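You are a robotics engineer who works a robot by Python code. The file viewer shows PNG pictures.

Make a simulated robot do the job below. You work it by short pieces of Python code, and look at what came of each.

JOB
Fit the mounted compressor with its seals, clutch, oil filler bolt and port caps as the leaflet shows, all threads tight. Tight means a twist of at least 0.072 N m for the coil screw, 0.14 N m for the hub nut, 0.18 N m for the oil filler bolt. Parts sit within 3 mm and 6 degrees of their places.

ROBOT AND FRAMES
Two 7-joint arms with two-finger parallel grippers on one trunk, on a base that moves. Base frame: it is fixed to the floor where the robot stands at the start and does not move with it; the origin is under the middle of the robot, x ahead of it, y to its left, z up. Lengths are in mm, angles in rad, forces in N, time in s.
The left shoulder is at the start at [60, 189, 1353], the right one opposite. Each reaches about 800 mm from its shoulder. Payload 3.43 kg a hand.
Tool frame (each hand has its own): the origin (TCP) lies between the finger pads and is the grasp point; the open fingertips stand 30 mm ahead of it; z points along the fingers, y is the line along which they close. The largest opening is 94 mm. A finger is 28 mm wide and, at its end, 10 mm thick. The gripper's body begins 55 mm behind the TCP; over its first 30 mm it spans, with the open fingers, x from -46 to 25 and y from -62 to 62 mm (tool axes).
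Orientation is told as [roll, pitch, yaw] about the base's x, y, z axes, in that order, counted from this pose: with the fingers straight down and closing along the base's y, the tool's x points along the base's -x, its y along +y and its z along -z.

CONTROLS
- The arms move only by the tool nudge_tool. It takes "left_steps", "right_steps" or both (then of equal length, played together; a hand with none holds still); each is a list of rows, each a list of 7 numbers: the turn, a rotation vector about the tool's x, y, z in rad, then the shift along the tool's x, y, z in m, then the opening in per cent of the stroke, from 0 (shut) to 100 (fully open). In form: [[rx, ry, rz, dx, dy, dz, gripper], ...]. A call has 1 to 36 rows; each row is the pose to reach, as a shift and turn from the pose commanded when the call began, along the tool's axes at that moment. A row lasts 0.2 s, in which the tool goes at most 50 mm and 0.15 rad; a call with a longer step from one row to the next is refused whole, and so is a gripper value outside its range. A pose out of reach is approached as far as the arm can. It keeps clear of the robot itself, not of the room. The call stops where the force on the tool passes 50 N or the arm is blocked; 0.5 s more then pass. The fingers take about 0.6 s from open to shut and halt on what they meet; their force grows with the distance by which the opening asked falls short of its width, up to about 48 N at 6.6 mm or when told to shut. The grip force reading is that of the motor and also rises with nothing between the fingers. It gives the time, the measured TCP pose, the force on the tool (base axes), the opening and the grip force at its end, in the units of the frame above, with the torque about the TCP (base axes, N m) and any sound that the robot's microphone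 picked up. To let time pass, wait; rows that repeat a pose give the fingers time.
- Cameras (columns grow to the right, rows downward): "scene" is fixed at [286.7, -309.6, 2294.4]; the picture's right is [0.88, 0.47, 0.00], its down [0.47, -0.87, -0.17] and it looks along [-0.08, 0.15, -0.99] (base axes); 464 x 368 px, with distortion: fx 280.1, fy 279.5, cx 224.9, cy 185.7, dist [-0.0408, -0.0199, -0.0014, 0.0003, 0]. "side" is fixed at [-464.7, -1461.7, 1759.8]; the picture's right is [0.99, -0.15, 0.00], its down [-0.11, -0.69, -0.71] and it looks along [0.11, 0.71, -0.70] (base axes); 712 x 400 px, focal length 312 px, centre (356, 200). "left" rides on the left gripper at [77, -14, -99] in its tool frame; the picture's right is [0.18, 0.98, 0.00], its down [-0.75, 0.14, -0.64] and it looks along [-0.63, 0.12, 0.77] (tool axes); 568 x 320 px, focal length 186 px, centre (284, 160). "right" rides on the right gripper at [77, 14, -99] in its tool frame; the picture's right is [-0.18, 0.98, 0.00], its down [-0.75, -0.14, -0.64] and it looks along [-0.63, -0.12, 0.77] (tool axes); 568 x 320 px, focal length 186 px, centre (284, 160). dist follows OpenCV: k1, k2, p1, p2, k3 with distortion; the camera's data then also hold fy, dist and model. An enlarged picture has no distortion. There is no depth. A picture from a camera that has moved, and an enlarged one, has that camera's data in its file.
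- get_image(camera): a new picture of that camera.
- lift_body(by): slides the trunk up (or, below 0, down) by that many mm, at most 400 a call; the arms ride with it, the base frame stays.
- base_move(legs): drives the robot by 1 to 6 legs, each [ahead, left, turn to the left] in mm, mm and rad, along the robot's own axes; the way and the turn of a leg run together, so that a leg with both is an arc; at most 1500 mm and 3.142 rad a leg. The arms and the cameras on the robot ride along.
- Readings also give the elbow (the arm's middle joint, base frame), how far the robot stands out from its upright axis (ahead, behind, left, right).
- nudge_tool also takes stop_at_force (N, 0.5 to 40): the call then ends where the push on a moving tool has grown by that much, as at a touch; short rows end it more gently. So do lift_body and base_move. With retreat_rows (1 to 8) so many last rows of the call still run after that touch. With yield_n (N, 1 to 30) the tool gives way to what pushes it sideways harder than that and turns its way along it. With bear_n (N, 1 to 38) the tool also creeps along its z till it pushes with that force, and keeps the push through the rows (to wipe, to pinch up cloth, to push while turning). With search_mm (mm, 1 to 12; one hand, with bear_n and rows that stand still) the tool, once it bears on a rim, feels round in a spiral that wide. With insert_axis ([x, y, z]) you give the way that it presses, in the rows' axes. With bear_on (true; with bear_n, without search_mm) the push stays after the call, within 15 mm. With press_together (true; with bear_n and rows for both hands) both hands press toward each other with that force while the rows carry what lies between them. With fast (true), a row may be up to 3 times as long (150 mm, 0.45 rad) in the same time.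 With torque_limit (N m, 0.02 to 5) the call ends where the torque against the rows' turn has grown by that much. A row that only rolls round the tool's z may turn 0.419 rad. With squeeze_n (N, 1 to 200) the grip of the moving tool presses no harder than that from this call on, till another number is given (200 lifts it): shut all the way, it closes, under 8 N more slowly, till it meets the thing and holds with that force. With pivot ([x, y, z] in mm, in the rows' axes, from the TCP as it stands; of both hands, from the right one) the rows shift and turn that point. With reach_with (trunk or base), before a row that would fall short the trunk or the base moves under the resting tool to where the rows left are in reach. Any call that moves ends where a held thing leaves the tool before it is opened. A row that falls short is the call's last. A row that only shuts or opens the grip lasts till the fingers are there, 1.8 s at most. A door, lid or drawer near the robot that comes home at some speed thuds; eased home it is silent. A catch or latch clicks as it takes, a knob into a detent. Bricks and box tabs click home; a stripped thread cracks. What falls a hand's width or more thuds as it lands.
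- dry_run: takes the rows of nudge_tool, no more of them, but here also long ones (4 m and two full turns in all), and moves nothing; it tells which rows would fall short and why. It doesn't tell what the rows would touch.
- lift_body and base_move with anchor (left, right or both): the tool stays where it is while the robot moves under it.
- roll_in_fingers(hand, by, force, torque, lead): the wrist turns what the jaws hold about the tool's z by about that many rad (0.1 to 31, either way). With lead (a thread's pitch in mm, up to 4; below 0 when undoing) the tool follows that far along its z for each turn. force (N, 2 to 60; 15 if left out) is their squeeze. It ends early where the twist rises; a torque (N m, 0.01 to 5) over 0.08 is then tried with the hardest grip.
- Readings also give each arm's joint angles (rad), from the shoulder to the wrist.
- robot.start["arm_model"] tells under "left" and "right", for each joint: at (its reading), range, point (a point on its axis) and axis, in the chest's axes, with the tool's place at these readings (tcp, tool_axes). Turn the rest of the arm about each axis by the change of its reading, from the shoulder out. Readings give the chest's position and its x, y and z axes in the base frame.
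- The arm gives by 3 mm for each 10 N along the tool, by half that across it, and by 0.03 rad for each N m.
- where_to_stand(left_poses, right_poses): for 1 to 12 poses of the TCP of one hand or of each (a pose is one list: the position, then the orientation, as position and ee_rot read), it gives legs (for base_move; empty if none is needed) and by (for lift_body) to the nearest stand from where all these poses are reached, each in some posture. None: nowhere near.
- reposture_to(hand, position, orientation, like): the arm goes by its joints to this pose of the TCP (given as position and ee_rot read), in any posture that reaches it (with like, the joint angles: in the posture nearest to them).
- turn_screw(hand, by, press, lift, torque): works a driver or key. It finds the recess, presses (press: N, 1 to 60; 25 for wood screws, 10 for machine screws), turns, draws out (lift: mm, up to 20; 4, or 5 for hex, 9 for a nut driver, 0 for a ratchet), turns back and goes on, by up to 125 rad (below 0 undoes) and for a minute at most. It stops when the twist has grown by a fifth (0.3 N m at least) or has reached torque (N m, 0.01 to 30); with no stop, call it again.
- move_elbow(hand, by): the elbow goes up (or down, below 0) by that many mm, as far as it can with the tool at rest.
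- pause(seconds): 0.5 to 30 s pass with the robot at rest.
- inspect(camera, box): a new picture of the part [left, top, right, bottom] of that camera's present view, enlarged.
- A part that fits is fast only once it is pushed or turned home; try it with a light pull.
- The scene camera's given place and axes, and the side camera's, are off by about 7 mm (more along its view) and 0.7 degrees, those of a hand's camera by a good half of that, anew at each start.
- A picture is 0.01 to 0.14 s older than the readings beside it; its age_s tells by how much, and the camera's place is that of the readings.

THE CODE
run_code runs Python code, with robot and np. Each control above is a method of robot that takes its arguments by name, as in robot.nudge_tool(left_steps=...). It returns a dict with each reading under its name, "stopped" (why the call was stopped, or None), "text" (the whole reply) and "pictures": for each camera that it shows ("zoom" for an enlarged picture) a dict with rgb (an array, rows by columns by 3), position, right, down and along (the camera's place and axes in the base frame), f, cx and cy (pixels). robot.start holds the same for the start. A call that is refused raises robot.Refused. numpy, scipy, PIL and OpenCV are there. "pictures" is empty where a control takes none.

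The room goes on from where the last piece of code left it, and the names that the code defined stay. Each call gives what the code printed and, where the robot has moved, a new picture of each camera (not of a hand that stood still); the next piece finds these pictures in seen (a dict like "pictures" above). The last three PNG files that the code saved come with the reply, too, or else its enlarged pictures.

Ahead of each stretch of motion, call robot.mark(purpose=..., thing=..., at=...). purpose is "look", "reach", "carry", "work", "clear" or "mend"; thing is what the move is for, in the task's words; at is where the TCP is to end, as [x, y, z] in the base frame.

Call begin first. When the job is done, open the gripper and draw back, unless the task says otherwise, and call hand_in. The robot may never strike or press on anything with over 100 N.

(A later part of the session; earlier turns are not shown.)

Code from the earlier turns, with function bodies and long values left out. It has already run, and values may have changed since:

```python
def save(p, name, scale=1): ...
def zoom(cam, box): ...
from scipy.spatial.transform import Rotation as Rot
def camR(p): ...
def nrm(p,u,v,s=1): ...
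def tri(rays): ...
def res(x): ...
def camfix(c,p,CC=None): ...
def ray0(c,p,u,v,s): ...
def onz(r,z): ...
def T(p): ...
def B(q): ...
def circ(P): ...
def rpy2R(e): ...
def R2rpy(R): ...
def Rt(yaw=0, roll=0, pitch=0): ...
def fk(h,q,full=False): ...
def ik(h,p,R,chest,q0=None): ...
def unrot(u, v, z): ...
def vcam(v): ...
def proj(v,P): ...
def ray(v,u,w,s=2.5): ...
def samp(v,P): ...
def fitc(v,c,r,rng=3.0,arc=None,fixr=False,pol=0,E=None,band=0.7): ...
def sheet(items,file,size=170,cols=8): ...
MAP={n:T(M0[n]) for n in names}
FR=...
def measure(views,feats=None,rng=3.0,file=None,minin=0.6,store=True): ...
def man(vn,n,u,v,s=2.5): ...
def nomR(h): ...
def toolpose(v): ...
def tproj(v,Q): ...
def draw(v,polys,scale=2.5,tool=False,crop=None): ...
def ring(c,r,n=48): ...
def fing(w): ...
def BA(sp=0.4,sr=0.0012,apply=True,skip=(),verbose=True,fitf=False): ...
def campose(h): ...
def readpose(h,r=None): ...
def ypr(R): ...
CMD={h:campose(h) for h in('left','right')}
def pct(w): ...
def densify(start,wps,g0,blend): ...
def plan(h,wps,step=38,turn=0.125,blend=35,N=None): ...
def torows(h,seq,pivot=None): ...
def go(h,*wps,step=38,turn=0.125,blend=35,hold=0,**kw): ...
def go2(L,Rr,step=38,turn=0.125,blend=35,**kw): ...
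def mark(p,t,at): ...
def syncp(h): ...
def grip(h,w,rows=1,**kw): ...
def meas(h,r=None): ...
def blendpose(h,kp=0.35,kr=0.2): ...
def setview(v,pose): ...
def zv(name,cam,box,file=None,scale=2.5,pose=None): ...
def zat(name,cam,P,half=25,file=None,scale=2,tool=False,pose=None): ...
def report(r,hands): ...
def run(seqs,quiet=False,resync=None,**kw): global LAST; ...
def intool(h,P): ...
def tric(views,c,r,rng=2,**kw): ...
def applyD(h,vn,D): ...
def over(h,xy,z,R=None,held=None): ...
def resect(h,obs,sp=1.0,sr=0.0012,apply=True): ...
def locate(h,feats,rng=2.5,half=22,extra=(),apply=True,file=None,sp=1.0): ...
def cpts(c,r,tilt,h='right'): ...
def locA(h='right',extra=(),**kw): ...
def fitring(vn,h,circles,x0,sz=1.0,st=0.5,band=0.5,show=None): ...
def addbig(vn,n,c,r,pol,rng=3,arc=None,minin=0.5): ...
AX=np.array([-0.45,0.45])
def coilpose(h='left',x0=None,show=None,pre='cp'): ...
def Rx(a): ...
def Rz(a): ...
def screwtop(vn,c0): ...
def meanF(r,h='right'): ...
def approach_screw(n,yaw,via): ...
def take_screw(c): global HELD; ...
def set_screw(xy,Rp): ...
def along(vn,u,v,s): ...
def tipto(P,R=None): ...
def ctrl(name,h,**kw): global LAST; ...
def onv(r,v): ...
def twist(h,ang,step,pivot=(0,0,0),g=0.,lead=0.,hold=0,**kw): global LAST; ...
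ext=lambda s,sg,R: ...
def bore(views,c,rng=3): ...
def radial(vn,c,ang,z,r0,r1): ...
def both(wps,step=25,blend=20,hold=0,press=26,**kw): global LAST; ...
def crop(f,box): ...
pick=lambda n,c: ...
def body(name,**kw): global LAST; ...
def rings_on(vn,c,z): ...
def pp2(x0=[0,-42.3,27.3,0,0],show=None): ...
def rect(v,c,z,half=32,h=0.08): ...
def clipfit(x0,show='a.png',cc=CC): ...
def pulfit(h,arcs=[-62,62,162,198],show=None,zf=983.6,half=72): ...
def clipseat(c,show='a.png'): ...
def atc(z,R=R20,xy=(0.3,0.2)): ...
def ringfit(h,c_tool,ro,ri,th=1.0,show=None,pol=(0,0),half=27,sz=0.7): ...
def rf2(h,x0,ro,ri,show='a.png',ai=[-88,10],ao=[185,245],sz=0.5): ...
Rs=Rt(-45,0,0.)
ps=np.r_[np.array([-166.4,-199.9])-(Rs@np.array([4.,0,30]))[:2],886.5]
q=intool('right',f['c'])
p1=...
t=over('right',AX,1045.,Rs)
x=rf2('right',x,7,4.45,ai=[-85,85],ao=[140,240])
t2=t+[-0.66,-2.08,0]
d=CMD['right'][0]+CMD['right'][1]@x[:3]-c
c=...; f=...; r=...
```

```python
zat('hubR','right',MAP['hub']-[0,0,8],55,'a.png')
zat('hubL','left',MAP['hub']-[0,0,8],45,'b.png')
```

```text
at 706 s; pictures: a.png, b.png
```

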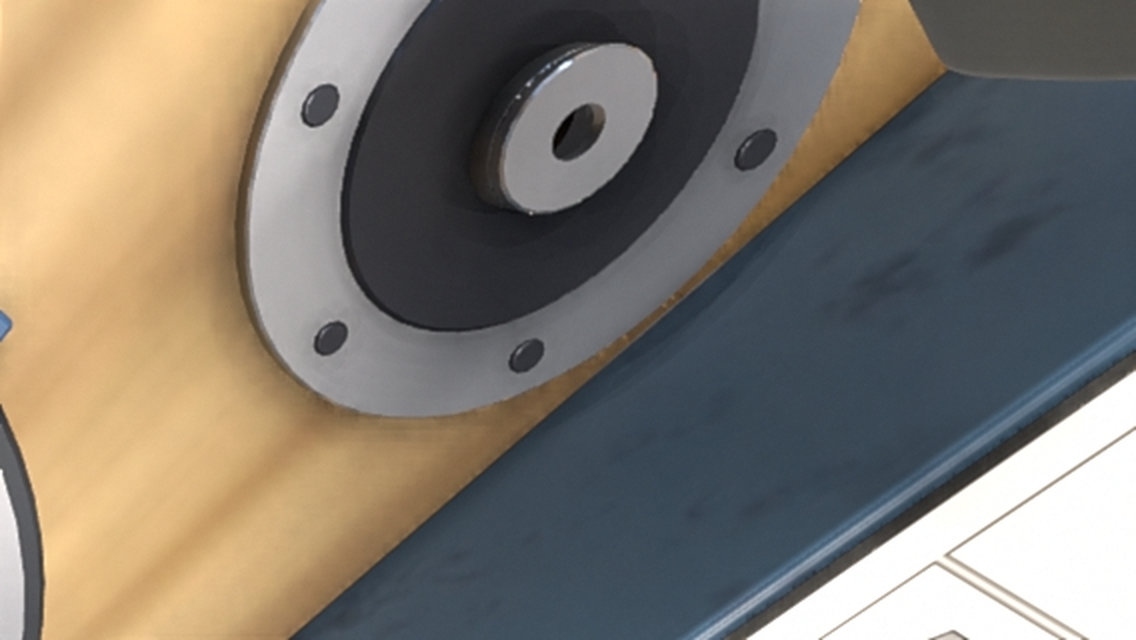

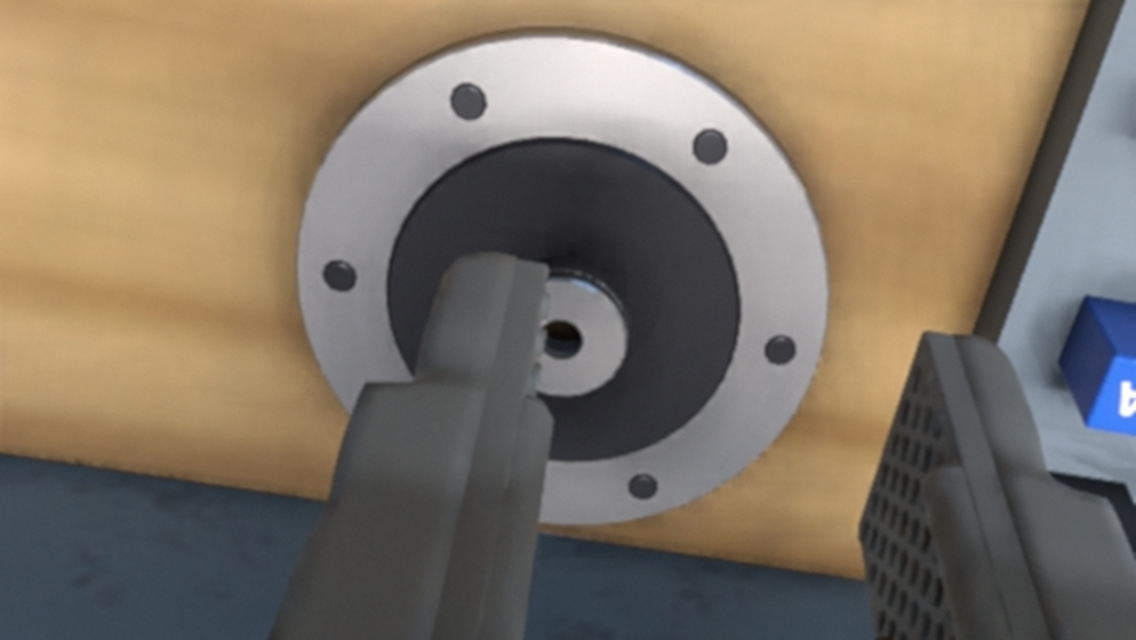

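```python
print(tri([ray('hubR',578,131,2),ray('hubL',562,340,2)]))
print(tri([ray('hubR',330,339,2),ray('hubL',339,277,2)]),tri([ray('hubR',319,106,2),ray('hubL',468,102,2)]))
p0=CMD['right'][0].copy()
mark('reach','hub plate',[120.3,150,908])
go2([([105,155,950],Rt(0),pct(38)),([120.3,150,908],Rt(0),pct(36))],
    [(p0+[0,0,22],Rs,pct(21)),([10,-100,1045],Rt(-22),pct(22)),([36,-168,960],Rt(0),pct(22)),([38,-172.8,908],Rt(0),pct(22))],blend=22)
zat('hubL2','left',MAP['hub'],40,'b.png')
for z in [867,868,869]:
    f=fitc('hubL2',[120.3,150,z],4.3,2.5,arc=[100,260]);print(f['c'],f['r'],f['inl'])
    f=fitc('hubL2',[120.3,150,z],13,2.5,arc=[-80,80]);print('   ',f['c'],f['r'],f['inl'])
```

```text
[123.45 149.62 861.59]
[123.32 103.5  851.08] [ 83.67 126.43 850.83]
left at [120.13 149.97 908.11] [ 0.16 -0.09 -0.05] | -cmd [-0.17 -0.03  0.11] | F [-0.38  0.38 -0.4 ] Tq [0.018, -0.008, -0.01] w 36.0 g 0.1
right at [  38.02 -170.91  907.88] [ 0.28 -0.21 -0.03] | -cmd [ 0.02  1.89 -0.12] | F [ 0.79  0.32 -0.2 ] Tq [0.015, -0.017, -0.03] w 21.6 g 0.1
[121.19 149.86 867.  ] 4.3197099529467815 1.0
    [120.75 149.77 867.  ] 12.975346353607426 1.0
[120.65 149.74 868.  ] 4.290261594244462 1.0
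    [120.19 149.65 868.  ] 12.89138159717933 1.0
[120.1  149.62 869.  ] 4.264954289789634 1.0
    [119.67 149.53 869.  ] 12.783295404779574 1.0
at 709 s; pictures: scene, right, left, side, b.png
```

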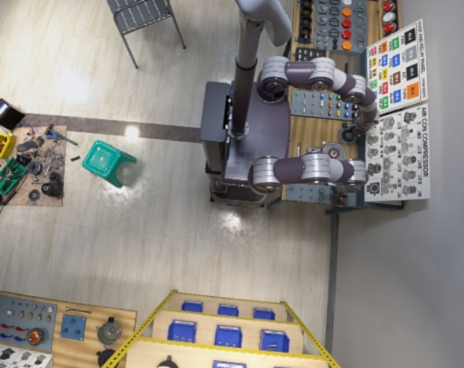

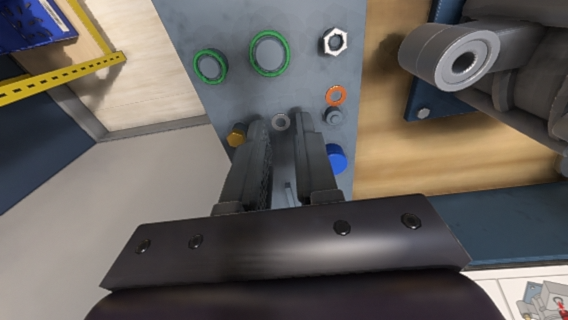

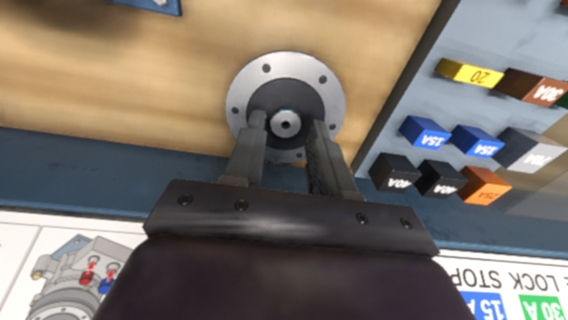

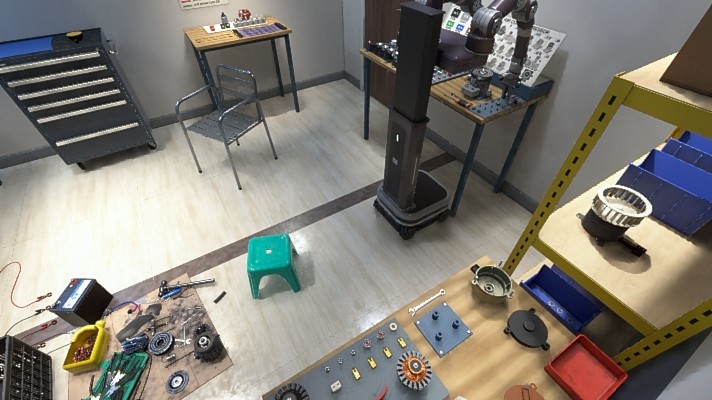

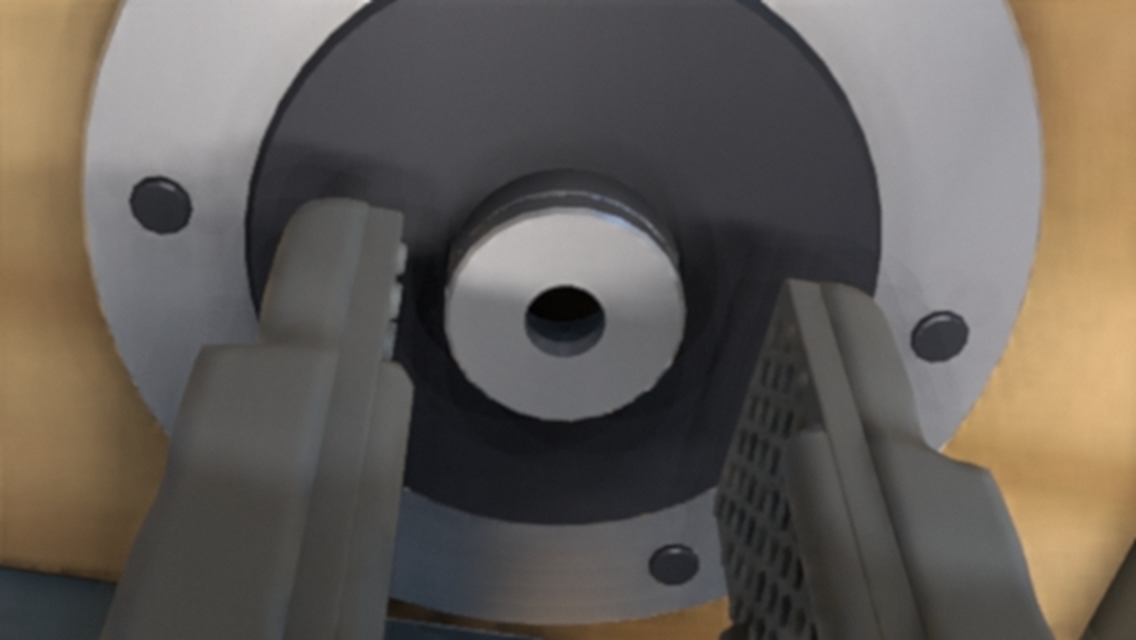

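```python
zat('hubL3','left',[120.7,149.75,856],62)
for z in [853,855,857]:
    f=fitc('hubL3',[120.7,149.75,z],36.5,2.5,arc=[-10,40,70,260],band=1.5,pol=1);print(f['c'],f['r'],f['inl'])
ph=np.array([120.7,149.75,889.0])
mark('reach','hub plate',ph)
r=run({'left':[(ph+[0,0,d],Rt(0),pct(34)) for d in [15,10,5,2,0.7,0]]},stop_at_force=4)
r=grip('left',0,rows=3)
zat('hubL2','left',[0,0,21.5],40,'b.png',tool=True)
HC=[(4.3,0,[-90,90],0),(13,0,[110,250],-1)]
xh=fitring('hubL2','left',HC,[0,0,21.5,0,0],sz=1,st=[.005,.005],band=0.8,show='a.png')
```

```text
[122.58 150.17 853.  ] 36.42156413787625 0.8734177215189873
[121.57 149.94 855.  ] 35.963753838807555 0.8734177215189873
[120.56 149.71 857.  ] 35.502511507951674 0.8734177215189873
left at [120.11 148.78 888.91] [ 0.15  0.08 -0.06] | -cmd [-0.59 -0.97 -0.09] | F [-0.4  0.6 -0.3] Tq [-0.008, -0.018, -0.01] w 33.5 g 0.1
left at [120.27 148.78 888.82] [ 0.18  0.11 -0.1 ] | -cmd [-0.43 -0.97 -0.18] | F [ 0.27 -1.42  0.  ] Tq [0.021, 0.024, 0.02] w 25.8 g 47.6
ring in tool [ 0.26 -0.1  21.58] tilt [0.02 2.37] rms 0.106
at 712 s; pictures: scene, left, side, b.png, a.png
```

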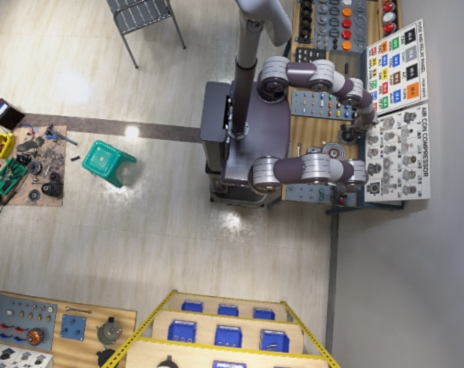

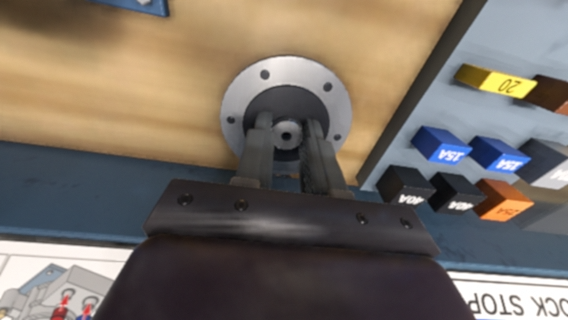

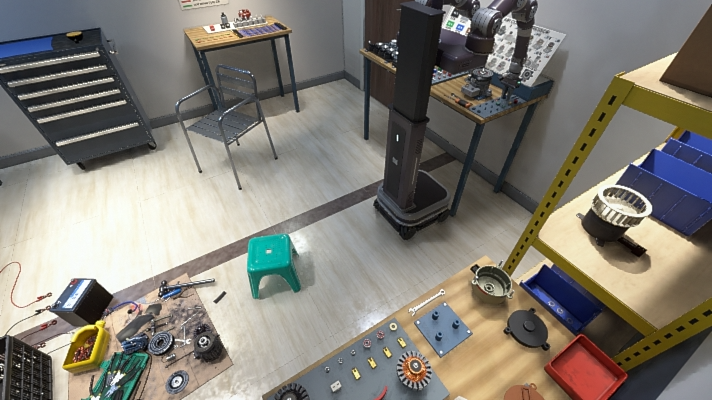

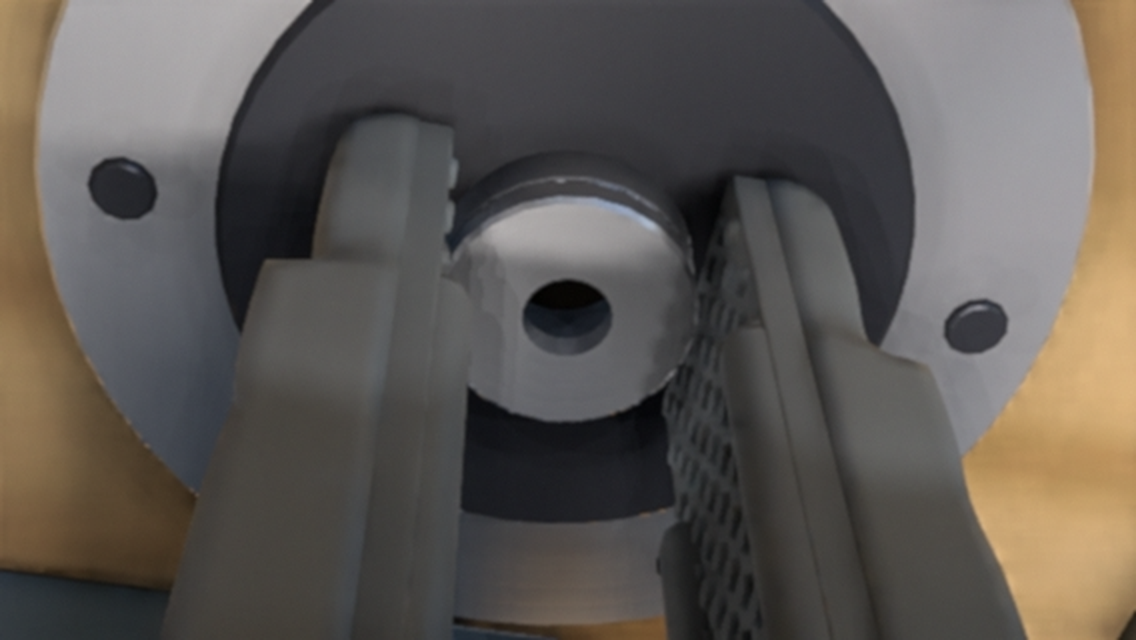

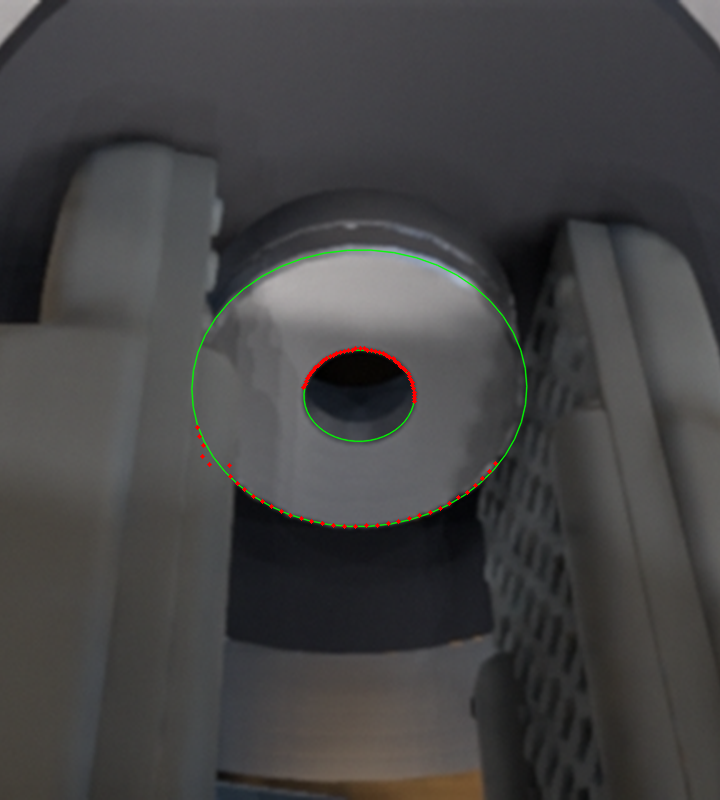

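```python
HELD=np.array([0.15,-0.1,21.5])
t=over('left',AX,1046.,Rt(0));print(t)
mark('carry','hub plate',t)
r=go('left',(ph+[-3,0,30],Rt(0),0.),([92,135,1030],Rt(0),0.),([60,85,1062],Rt(0),0.),(np.r_[t[:2],1062],Rt(0),0.),(t,Rt(0),0.),step=32,blend=14)
locate('left',['oil','cu','pS','pD','oS','oD'],file='c.png',apply=False)
zat('hubL2','left',[0,0,21.5],40,tool=True)
xh=fitring('hubL2','left',HC,[0.15,-0.1,21.5,0,0],sz=1,st=[.005,.005],band=0.8)
zat('hv','left',[-15,0,1000],80,'a.png')
zat('hh','left',[0,0,21.5],27,'b.png',tool=True)
```

```text
[  -0.3     0.55 1046.  ]
left at [   0.49   -0.74 1045.67] [ 0.18  0.07 -0.03] | -cmd [ 0.79 -1.29 -0.33] | F [ 0.49  0.12 -3.9 ] Tq [-0.003, 0.045, -0.02] w 25.8 g 48.0
['_cu', '_oD'] resect [-0.29 -0.12 -2.08] [ 0.04 -0.01 -0.07] n 2 res 3.0 -> [  -0.59    0.43 1043.92]
ring in tool [-1.46  0.27 24.42] tilt [0.   0.01] rms 0.141
at 715 s; pictures: scene, left, side, c.png, a.png, b.png
```

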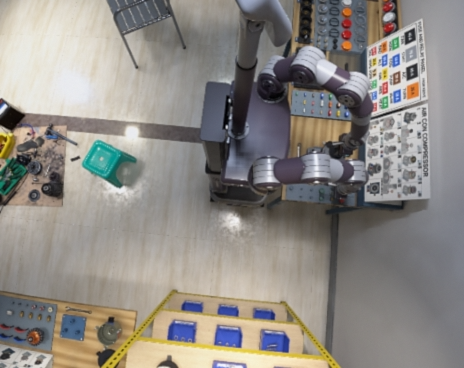

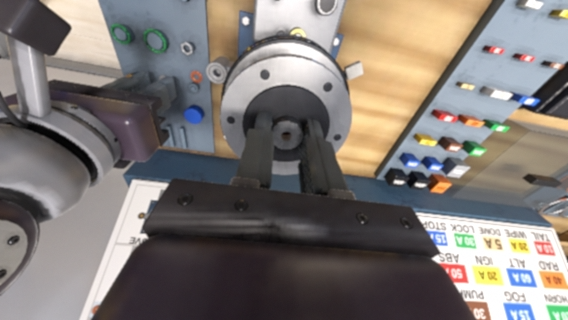

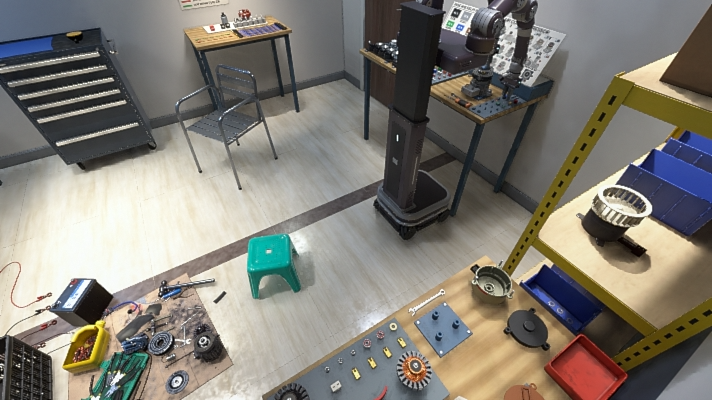

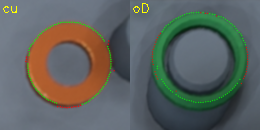

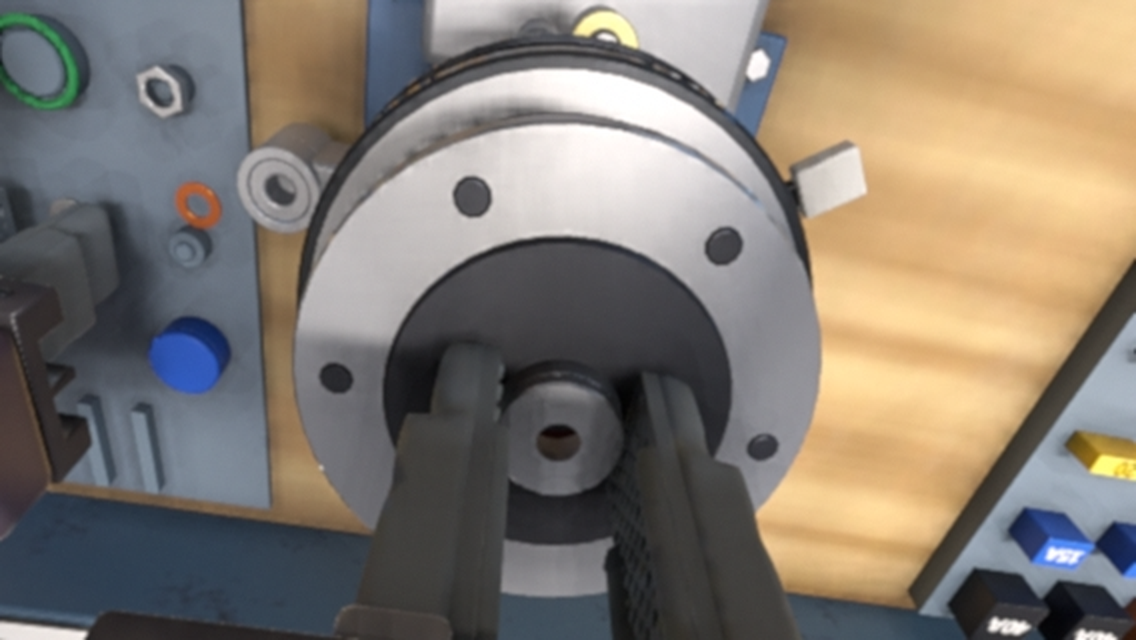

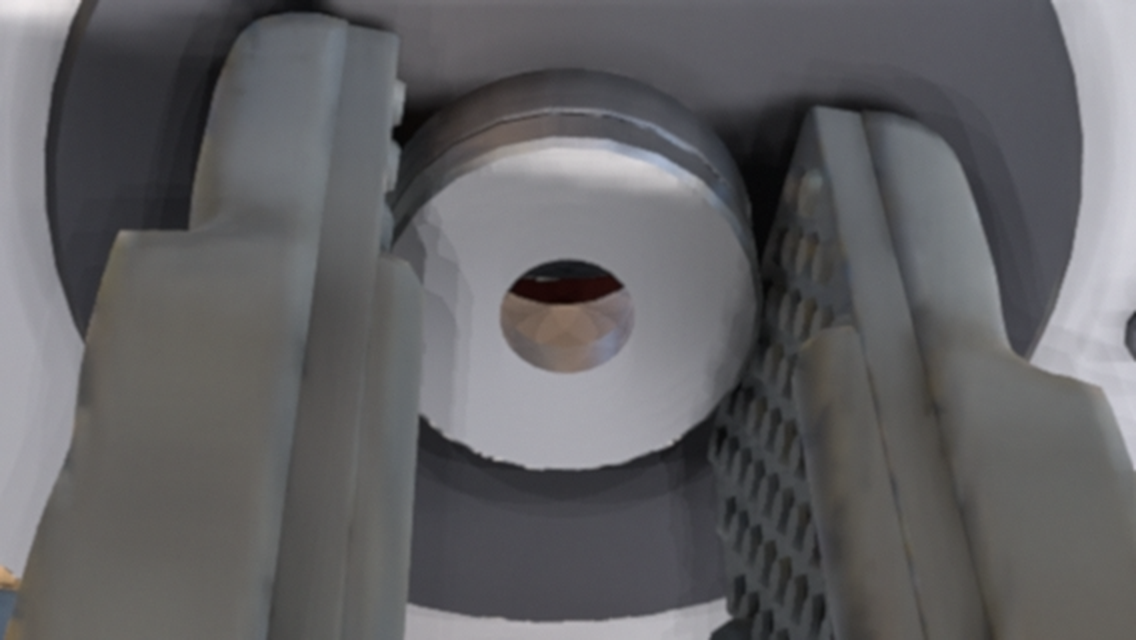

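```python
f=fitc('pp',c,56.5,0.6,arc=[60,210],pol=-1,band=1.5);print('calib rim',f['c']-c,f['r'],f['inl']);rr=f['r']
for z in [982.6,983.3,984,984.7,985.4]:
    f=fitc('hv',[AX[0],AX[1],z],rr,2.5,arc=[120,245],pol=-1,band=0.8);print(z,f['c'],f['r'],f['inl'])
its=[]
for n,rad in [('oil',4.5),('pS',7.3),('cu',7.9)]:
    zat('_'+n,'left',MAP[n],27);f=fitc('_'+n,MAP[n],rad,3,pol=FR[n][1] if n!='oil' else 0);print(n,f['c']-MAP[n],f['r'],f['inl']);its.append((n,f['vis']))
sheet(its,'a.png',250)
f=fitc('hh',CMD['left'][0]+CMD['left'][1]@HELD,4.3,1,arc=[90,270]);print(intool('left',f['c']),f['r'])
```

```text
calib rim [-0.   -0.02  0.  ] 57.143977070688514 0.66
982.6 [  0.66   0.67 982.6 ] 57.60523068148372 0.9512195121951219
983.3 [  0.26   0.58 983.3 ] 57.30219758038981 0.9512195121951219
984 [ -0.06   0.51 984.  ] 57.06897938143228 0.9512195121951219
984.7 [ -0.39   0.44 984.7 ] 56.82827241008205 0.9512195121951219
985.4 [ -0.69   0.37 985.4 ] 56.61206245493454 0.9512195121951219
oil [ 0.83 -0.08  0.  ] 4.381745759414654 0.575
pS [ 0.53 -0.28  0.  ] 7.39192032468485 0.5833333333333334
cu [ 0.83 -0.25  0.  ] 7.982730893720458 0.85
[ 0.14 -0.09 21.5 ] 4.4140643110660545
at 715 s; pictures: a.png
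```

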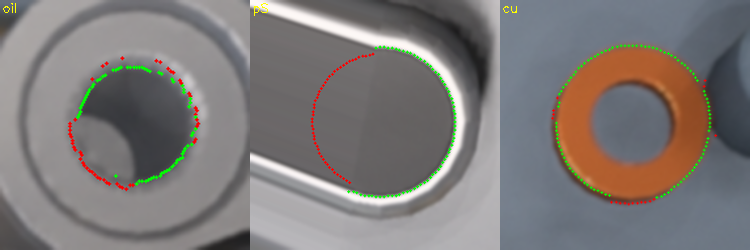

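```python
t2=t+[0.5,-0.05,0]
mark('carry','hub plate',t2-[0,0,21])
r=run({'left':[(t2-[0,0,d],Rt(0),0.) for d in [1,2.5,4,5,6,7,8.5,11,14,17,18.5,20,21,22,23,24,25,26,27]]},stop_at_force=8)
zat('hv','left',[-15,0,1000],80,'a.png')
zat('hh','left',[0,0,21.5],27,'b.png',tool=True)
print(meanF(robot.pause(seconds=0.5),'left'))
```

```text
left at [  -0.62    0.54 1024.25] [ 0.2   0.09 -0.  ] | -cmd [-0.82  0.04  5.25] | F [ 0.08  0.18 -2.3 ] Tq [-0.035, -0.007, 0.05] w 25.8 g 48.1
NOTE stopped in row 19 (left hand): the force on the tool changed by as much as was asked; the commanded pose now lies on the row's line, as far along as the tool got ["stopped in row 19 (left hand): the force on the tool changed by as much as was asked; the commanded pose now lies on the row's line, as far along as the tool got"]
[-0.11 -0.16 -3.41]
at 720 s; pictures: scene, left, side, a.png, b.png
```

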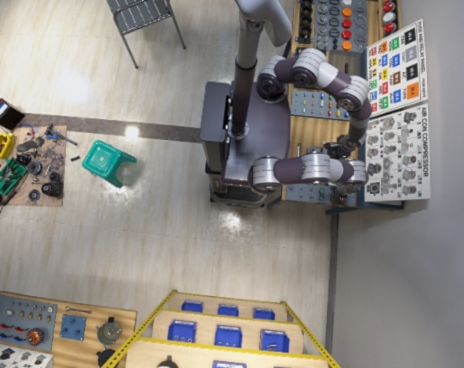

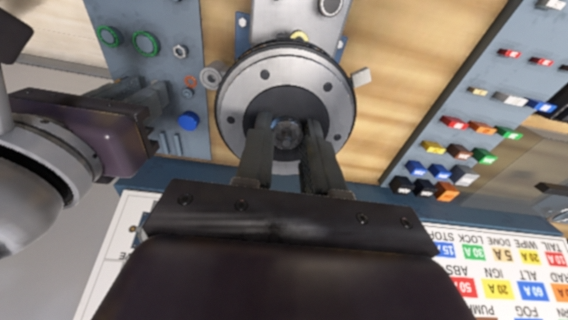

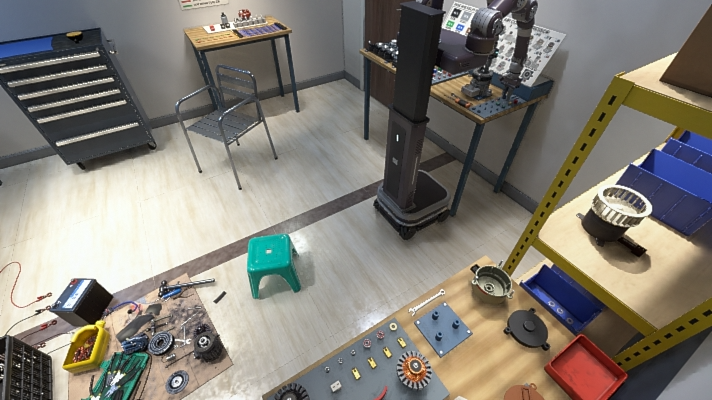

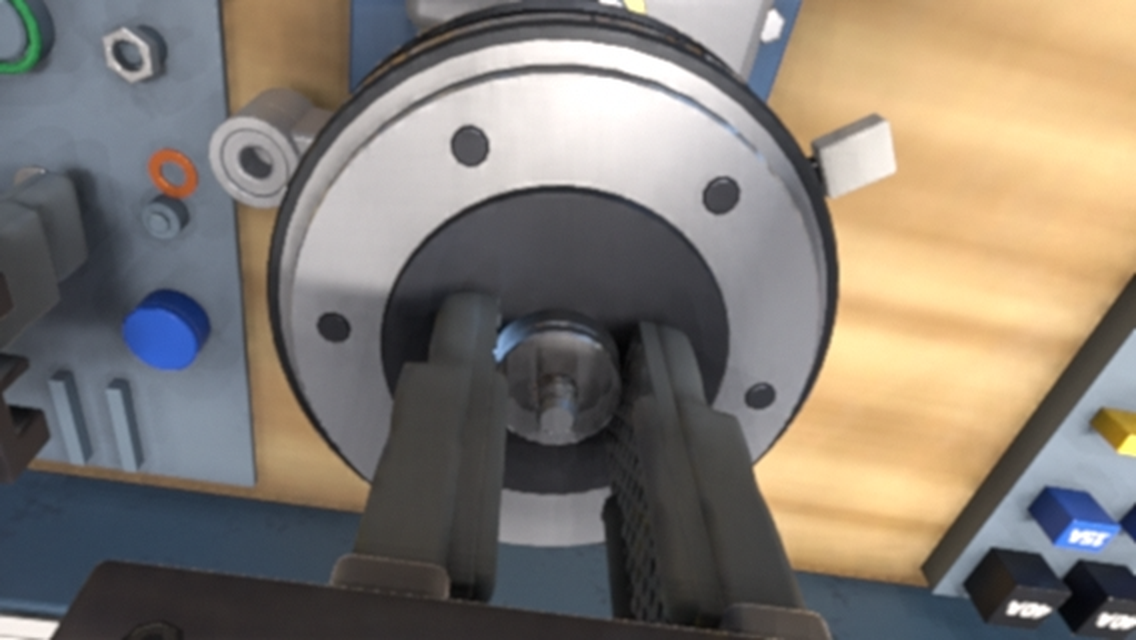

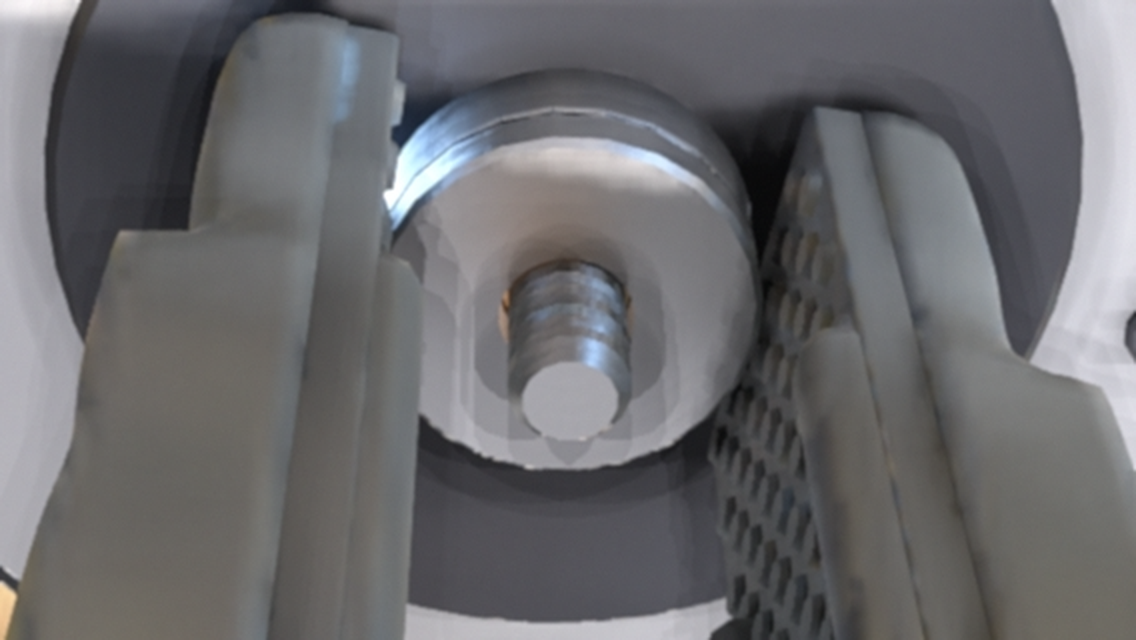

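```python
p0=CMD['left'][0].copy();R0=CMD['left'][1].copy()
mark('work','hub plate',p0-[0,0,1])
r=run({'left':[(p0-[0,0,d],R0,0.) for d in np.arange(1.5,16,1.5)]},stop_at_force=22)
zat('hh','left',[0,0,21.5],27,'b.png',tool=True)
hc=CMD['left'][0]+CMD['left'][1]@HELD
for dz in [8,9,10]:
    f=fitc('hh',hc+[0,0,dz],3.05,1.5,arc=[-100,100]);print(dz,f['c']-hc,f['r'],f['inl'])
print(hc,meanF(robot.pause(seconds=0.5),'left'))
```

```text
left at [  -0.52    0.04 1023.56] [ 0.17  0.33 -0.09] | -cmd [ 0.1  -0.49 14.32] | F [-1.93  0.06 -1.  ] Tq [-0.08, 0.067, 0.03] w 25.8 g 47.8
NOTE stopped in row 7 (left hand): the force on the tool changed by as much as was asked; the commanded pose now lies on the row's line, as far along as the tool got ["stopped in row 7 (left hand): the force on the tool changed by as much as was asked; the commanded pose now lies on the row's line, as far along as the tool got"]
8 [1.08 0.06 8.  ] 3.007002683173883 0.9848484848484849
9 [ 0.4  -0.09  9.  ] 2.982948948924949 1.0
10 [-0.27 -0.24 10.  ] 2.9560508618557995 1.0
[  -0.8     0.01 1002.06] [-2.69 -0.9  -0.35]
at 722 s; pictures: scene, side, b.png
```

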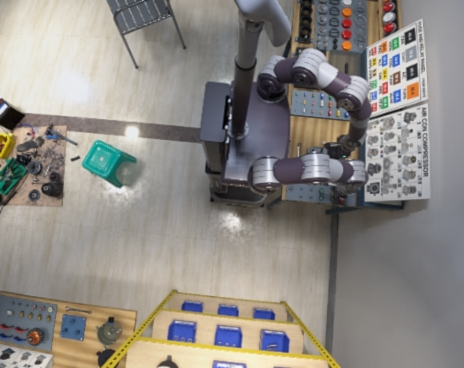

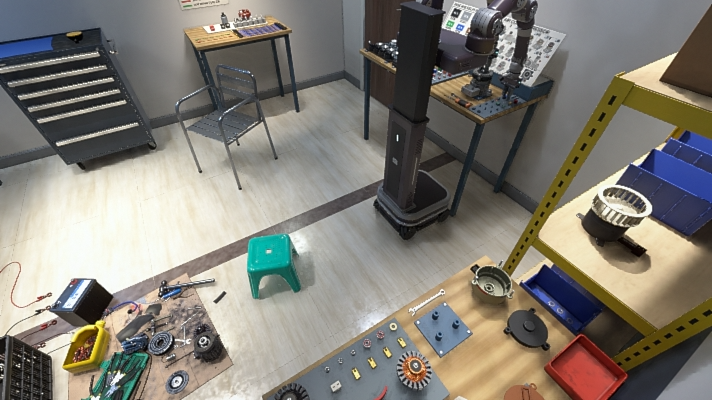

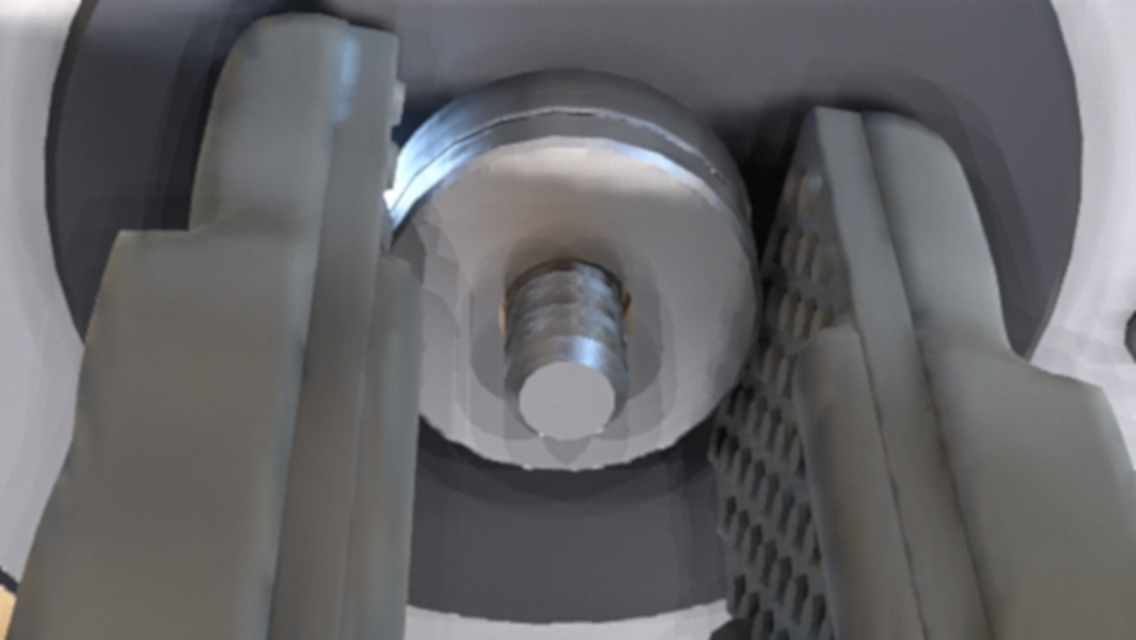

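```python
locate('right',['cu','wash','oil'],file='c.png')
zat('rg','right',MAP['wash'],27,'a.png')
f=fitc('rg',MAP['wash'],7.9,2.5,arc=[-70,70]);print(f['c'],f['r'],f['inl']);wc=f['c']
f=fitc('rg',MAP['wash'],4.3,2.5,arc=[110,250]);print(f['c'],f['r'],f['inl'])
mark('clear','hub plate',[-40,195,1050])
grip('left',38,rows=2)
Rs=Rt(0)
ps=np.r_[wc[:2]-(Rs@np.array([3.,0,30]))[:2],885.6];print(ps)
p0=CMD['left'][0].copy()
mark('reach','washer',ps)
go2([(p0+[0,0,30],Rt(0),pct(45)),([-12,60,1062],Rt(0),pct(60)),([-40,195,1052],Rt(0),pct(70))],[(ps+[0,0,12],Rs,pct(22)),(ps+[0,0,3],Rs,pct(22))],blend=15)
r=run({'right':[(ps+[0,0,d],Rs,pct(22)) for d in [2.2,1.4,0.7,0,-0.7,-1.4,-2.1,-2.8]]},stop_at_force=3)
zat('rg','right',MAP['wash'],27,'b.png')
f=fitc('rg',MAP['wash'],7.9,3,arc=[-70,40]);q=intool('right',f['c']);print(f['c'],f['r'],q)
```

```text
['_cu', '_wash', '_oil'] resect [ 0.97  2.12 -0.51] [-0.01 -0.1   0.04] n 3 res 2.8 -> [  38.97 -170.68  907.49]
[  40.98 -172.83  856.61] 7.936683706391211 1.0
[  40.91 -172.88  856.61] 4.361391936111035 1.0
left at [  -0.5     0.46 1023.54] [ 0.18  0.21 -0.05] | -cmd [ 0.02  0.41 -0.02] | F [-0.13 -0.05  0.1 ] Tq [0.004, 0.009, 0.0] w 37.8 g 0.0
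[  43.98 -172.83  885.6 ]
left at [ -40.43  196.13 1052.35] [-0.19 -0.26  0.13] | -cmd [-0.43  1.13  0.35] | F [0.03 0.32 0.5 ] Tq [-0.001, 0.022, -0.03] w 69.8 g 0.0
right at [  43.73 -172.57  889.75] [ 0.19 -0.15 -0.08] | -cmd [-0.25  0.26  1.15] | F [ 0.58 -0.68  0.1 ] Tq [-0.026, -0.011, -0.01] w 21.6 g 0.1
right at [  43.55 -172.34  886.37] [ 0.17 -0.16 -0.08] | -cmd [-0.43  0.49  3.57] | F [0.22 0.01 0.5 ] Tq [0.009, -0.004, 0.05] w 21.6 g 0.0
NOTE stopped in row 7 (right hand): the force on the tool changed by as much as was asked; the commanded pose now lies on the row's line, as far along as the tool got ["stopped in row 7 (right hand): the force on the tool changed by as much as was asked; the commanded pose now lies on the row's line, as far along as the tool got"]
[  41.16 -173.21  856.61] 7.918363058325337 [ 2.47 -0.97 29.75]
at 727 s; pictures: scene, right, left, side, c.png, a.png, b.png
```

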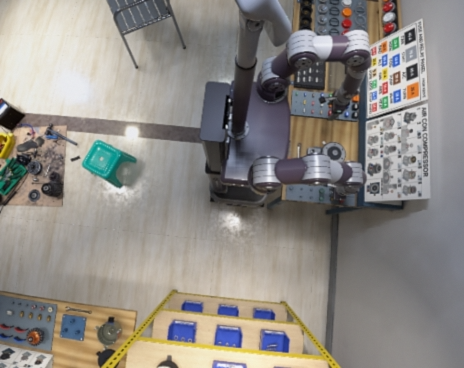

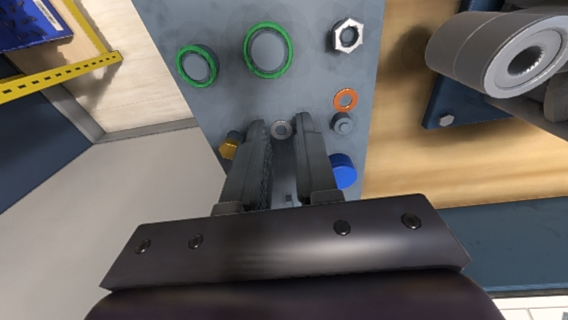

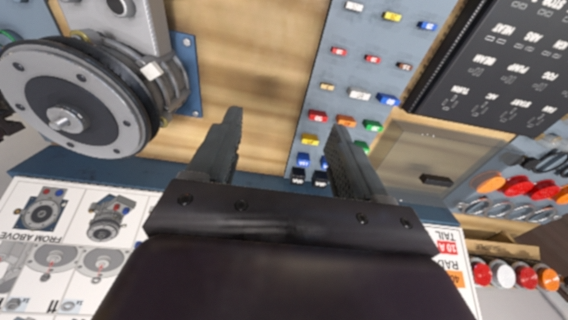

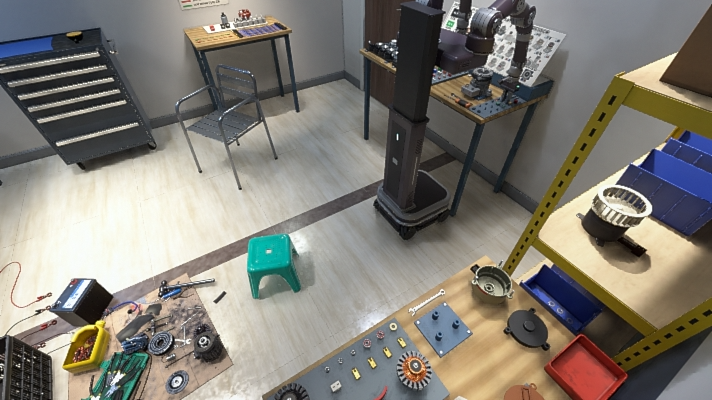

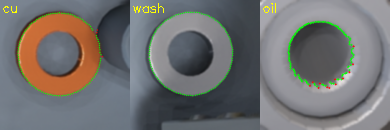

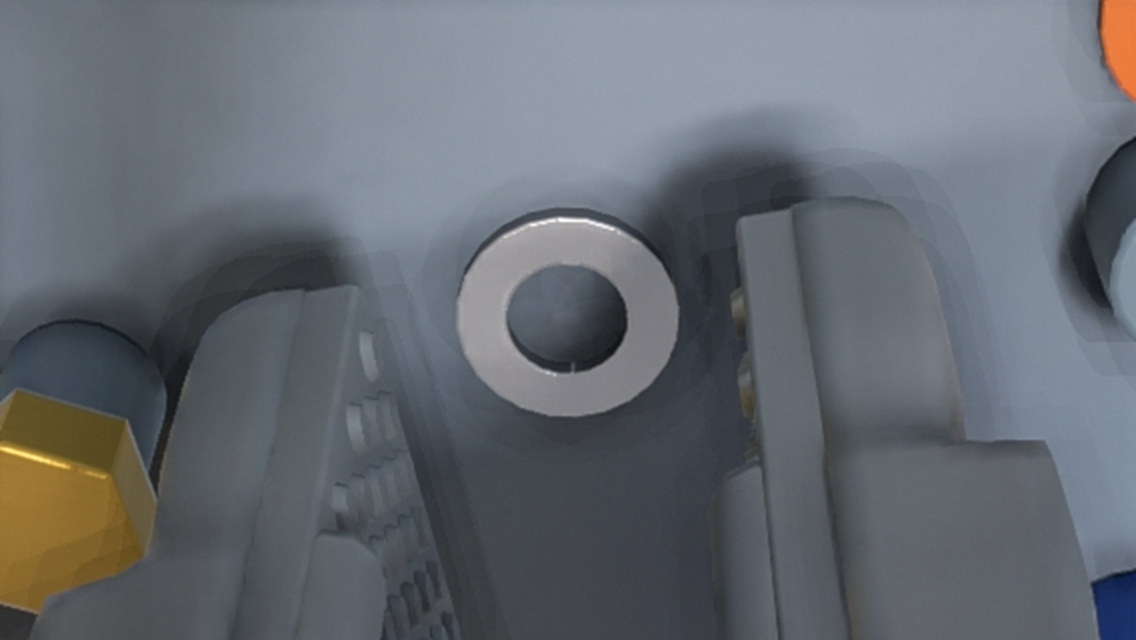

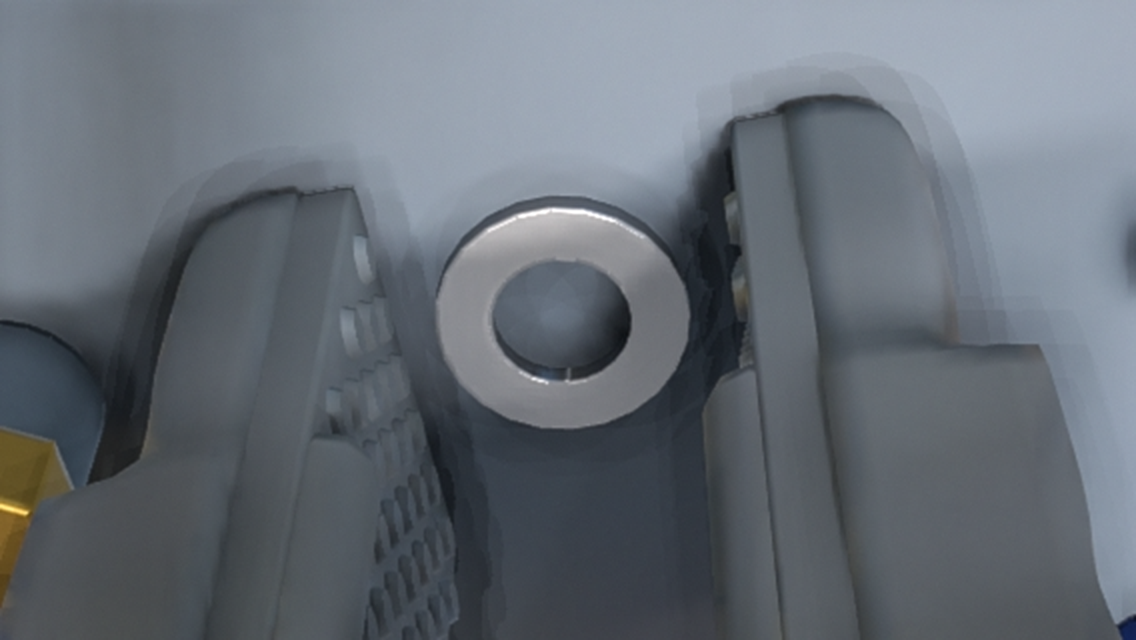

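```python
p1=CMD['right'][0]+Rs@np.array([0,q[1]+0.3,0.5]);Rs1=CMD['right'][1]
r=run({'right':[(p1,Rs1,pct(22))]+[(p1,Rs1,0.)]*4},squeeze_n=12)
x=rf2('right',np.r_[q[0],-0.3,29.2,0,0],7.93,4.36,ai=[-85,85],ao=[140,240],show=None)
HELD=x[:3].copy()
t=over('right',AX,1045.,Rs);print(t)
mark('carry','washer',t)
r=go('right',(p1+[0,0,30],Rs,0.),([30,-125,1020],Rs,0.),(np.r_[t[:2]+[3,-14],1054],Rs,0.),(t,Rs,0.),step=34,blend=20)
def hubfit(h,show=None):
    zat('pp',h,[AX[0],AX[1],991],72)
    R=CMD[h][1];rv=Rot.from_matrix(R.T@Rt(ypr(R)[2])).as_rotvec();best=None
    import io,contextlib
    for dz in [0,-1.5,1.5]:
        b=io.StringIO()
        with contextlib.redirect_stdout(b):
            xx=fitring('pp',h,[(35.5,0,[-105,-75,70,105,165,195],1),(57.14,7.6,[-70,70],-1)],np.r_[intool(h,[AX[0],AX[1],991.1+dz]),rv[:2]],sz=5,st=[.002,.002],band=1.5,show=show if dz==0 else None)
        rms=float(b.getvalue().split()[-1])
        if best is None or rms<best[0]-0.005: best=(rms,xx)
    c=CMD[h][0]+R@best[1][:3];print('disc centre',c,'rms',best[0]);return c
c=hubfit('right','c.png')
x=rf2('right',x,7.93,4.36,ai=[-85,85],ao=[140,240])
print('washer-axis',CMD['right'][0]+CMD['right'][1]@x[:3]-c)
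f=fitc('rg',c+[0,0,19.9],3.05,1.2,arc=[-90,90],fixr=True,band=0.4);print('stud',f and (f['c']-c,f['r'],f['inl']))
```

```text
right at [  44.53 -173.23  886.03] [-0.   -0.05 -0.07] | -cmd [ 0.98 -0.22  0.16] | F [0.17 0.15 2.6 ] Tq [-0.057, 0.046, 0.0] w 14.4 g 9.8
ring in tool [ 2.88 -0.19 29.19] tilt [ 0.02 -0.31] rms 0.1
[   2.43    0.64 1045.  ]
right at [   2.28   -0.19 1043.25] [ 0.11 -0.1  -0.1 ] | -cmd [-0.15 -0.83 -1.75] | F [-0.26 -0.87 -0.3 ] Tq [0.004, 0.009, 0.03] w 14.4 g 9.8
disc centre [ -0.4    0.76 992.67] rms 0.28
ring in tool [ 2.91 -0.08 29.17] tilt [ 0.29 -1.15] rms 0.14
washer-axis [-0.08 -0.2  23.16]
stud (array([ 0.18, -0.04, 19.9 ]), np.float64(3.0494296001073833), np.float64(0.9666666666666667))
at 732 s; pictures: scene, right, side, c.png, b.png, a.png
```

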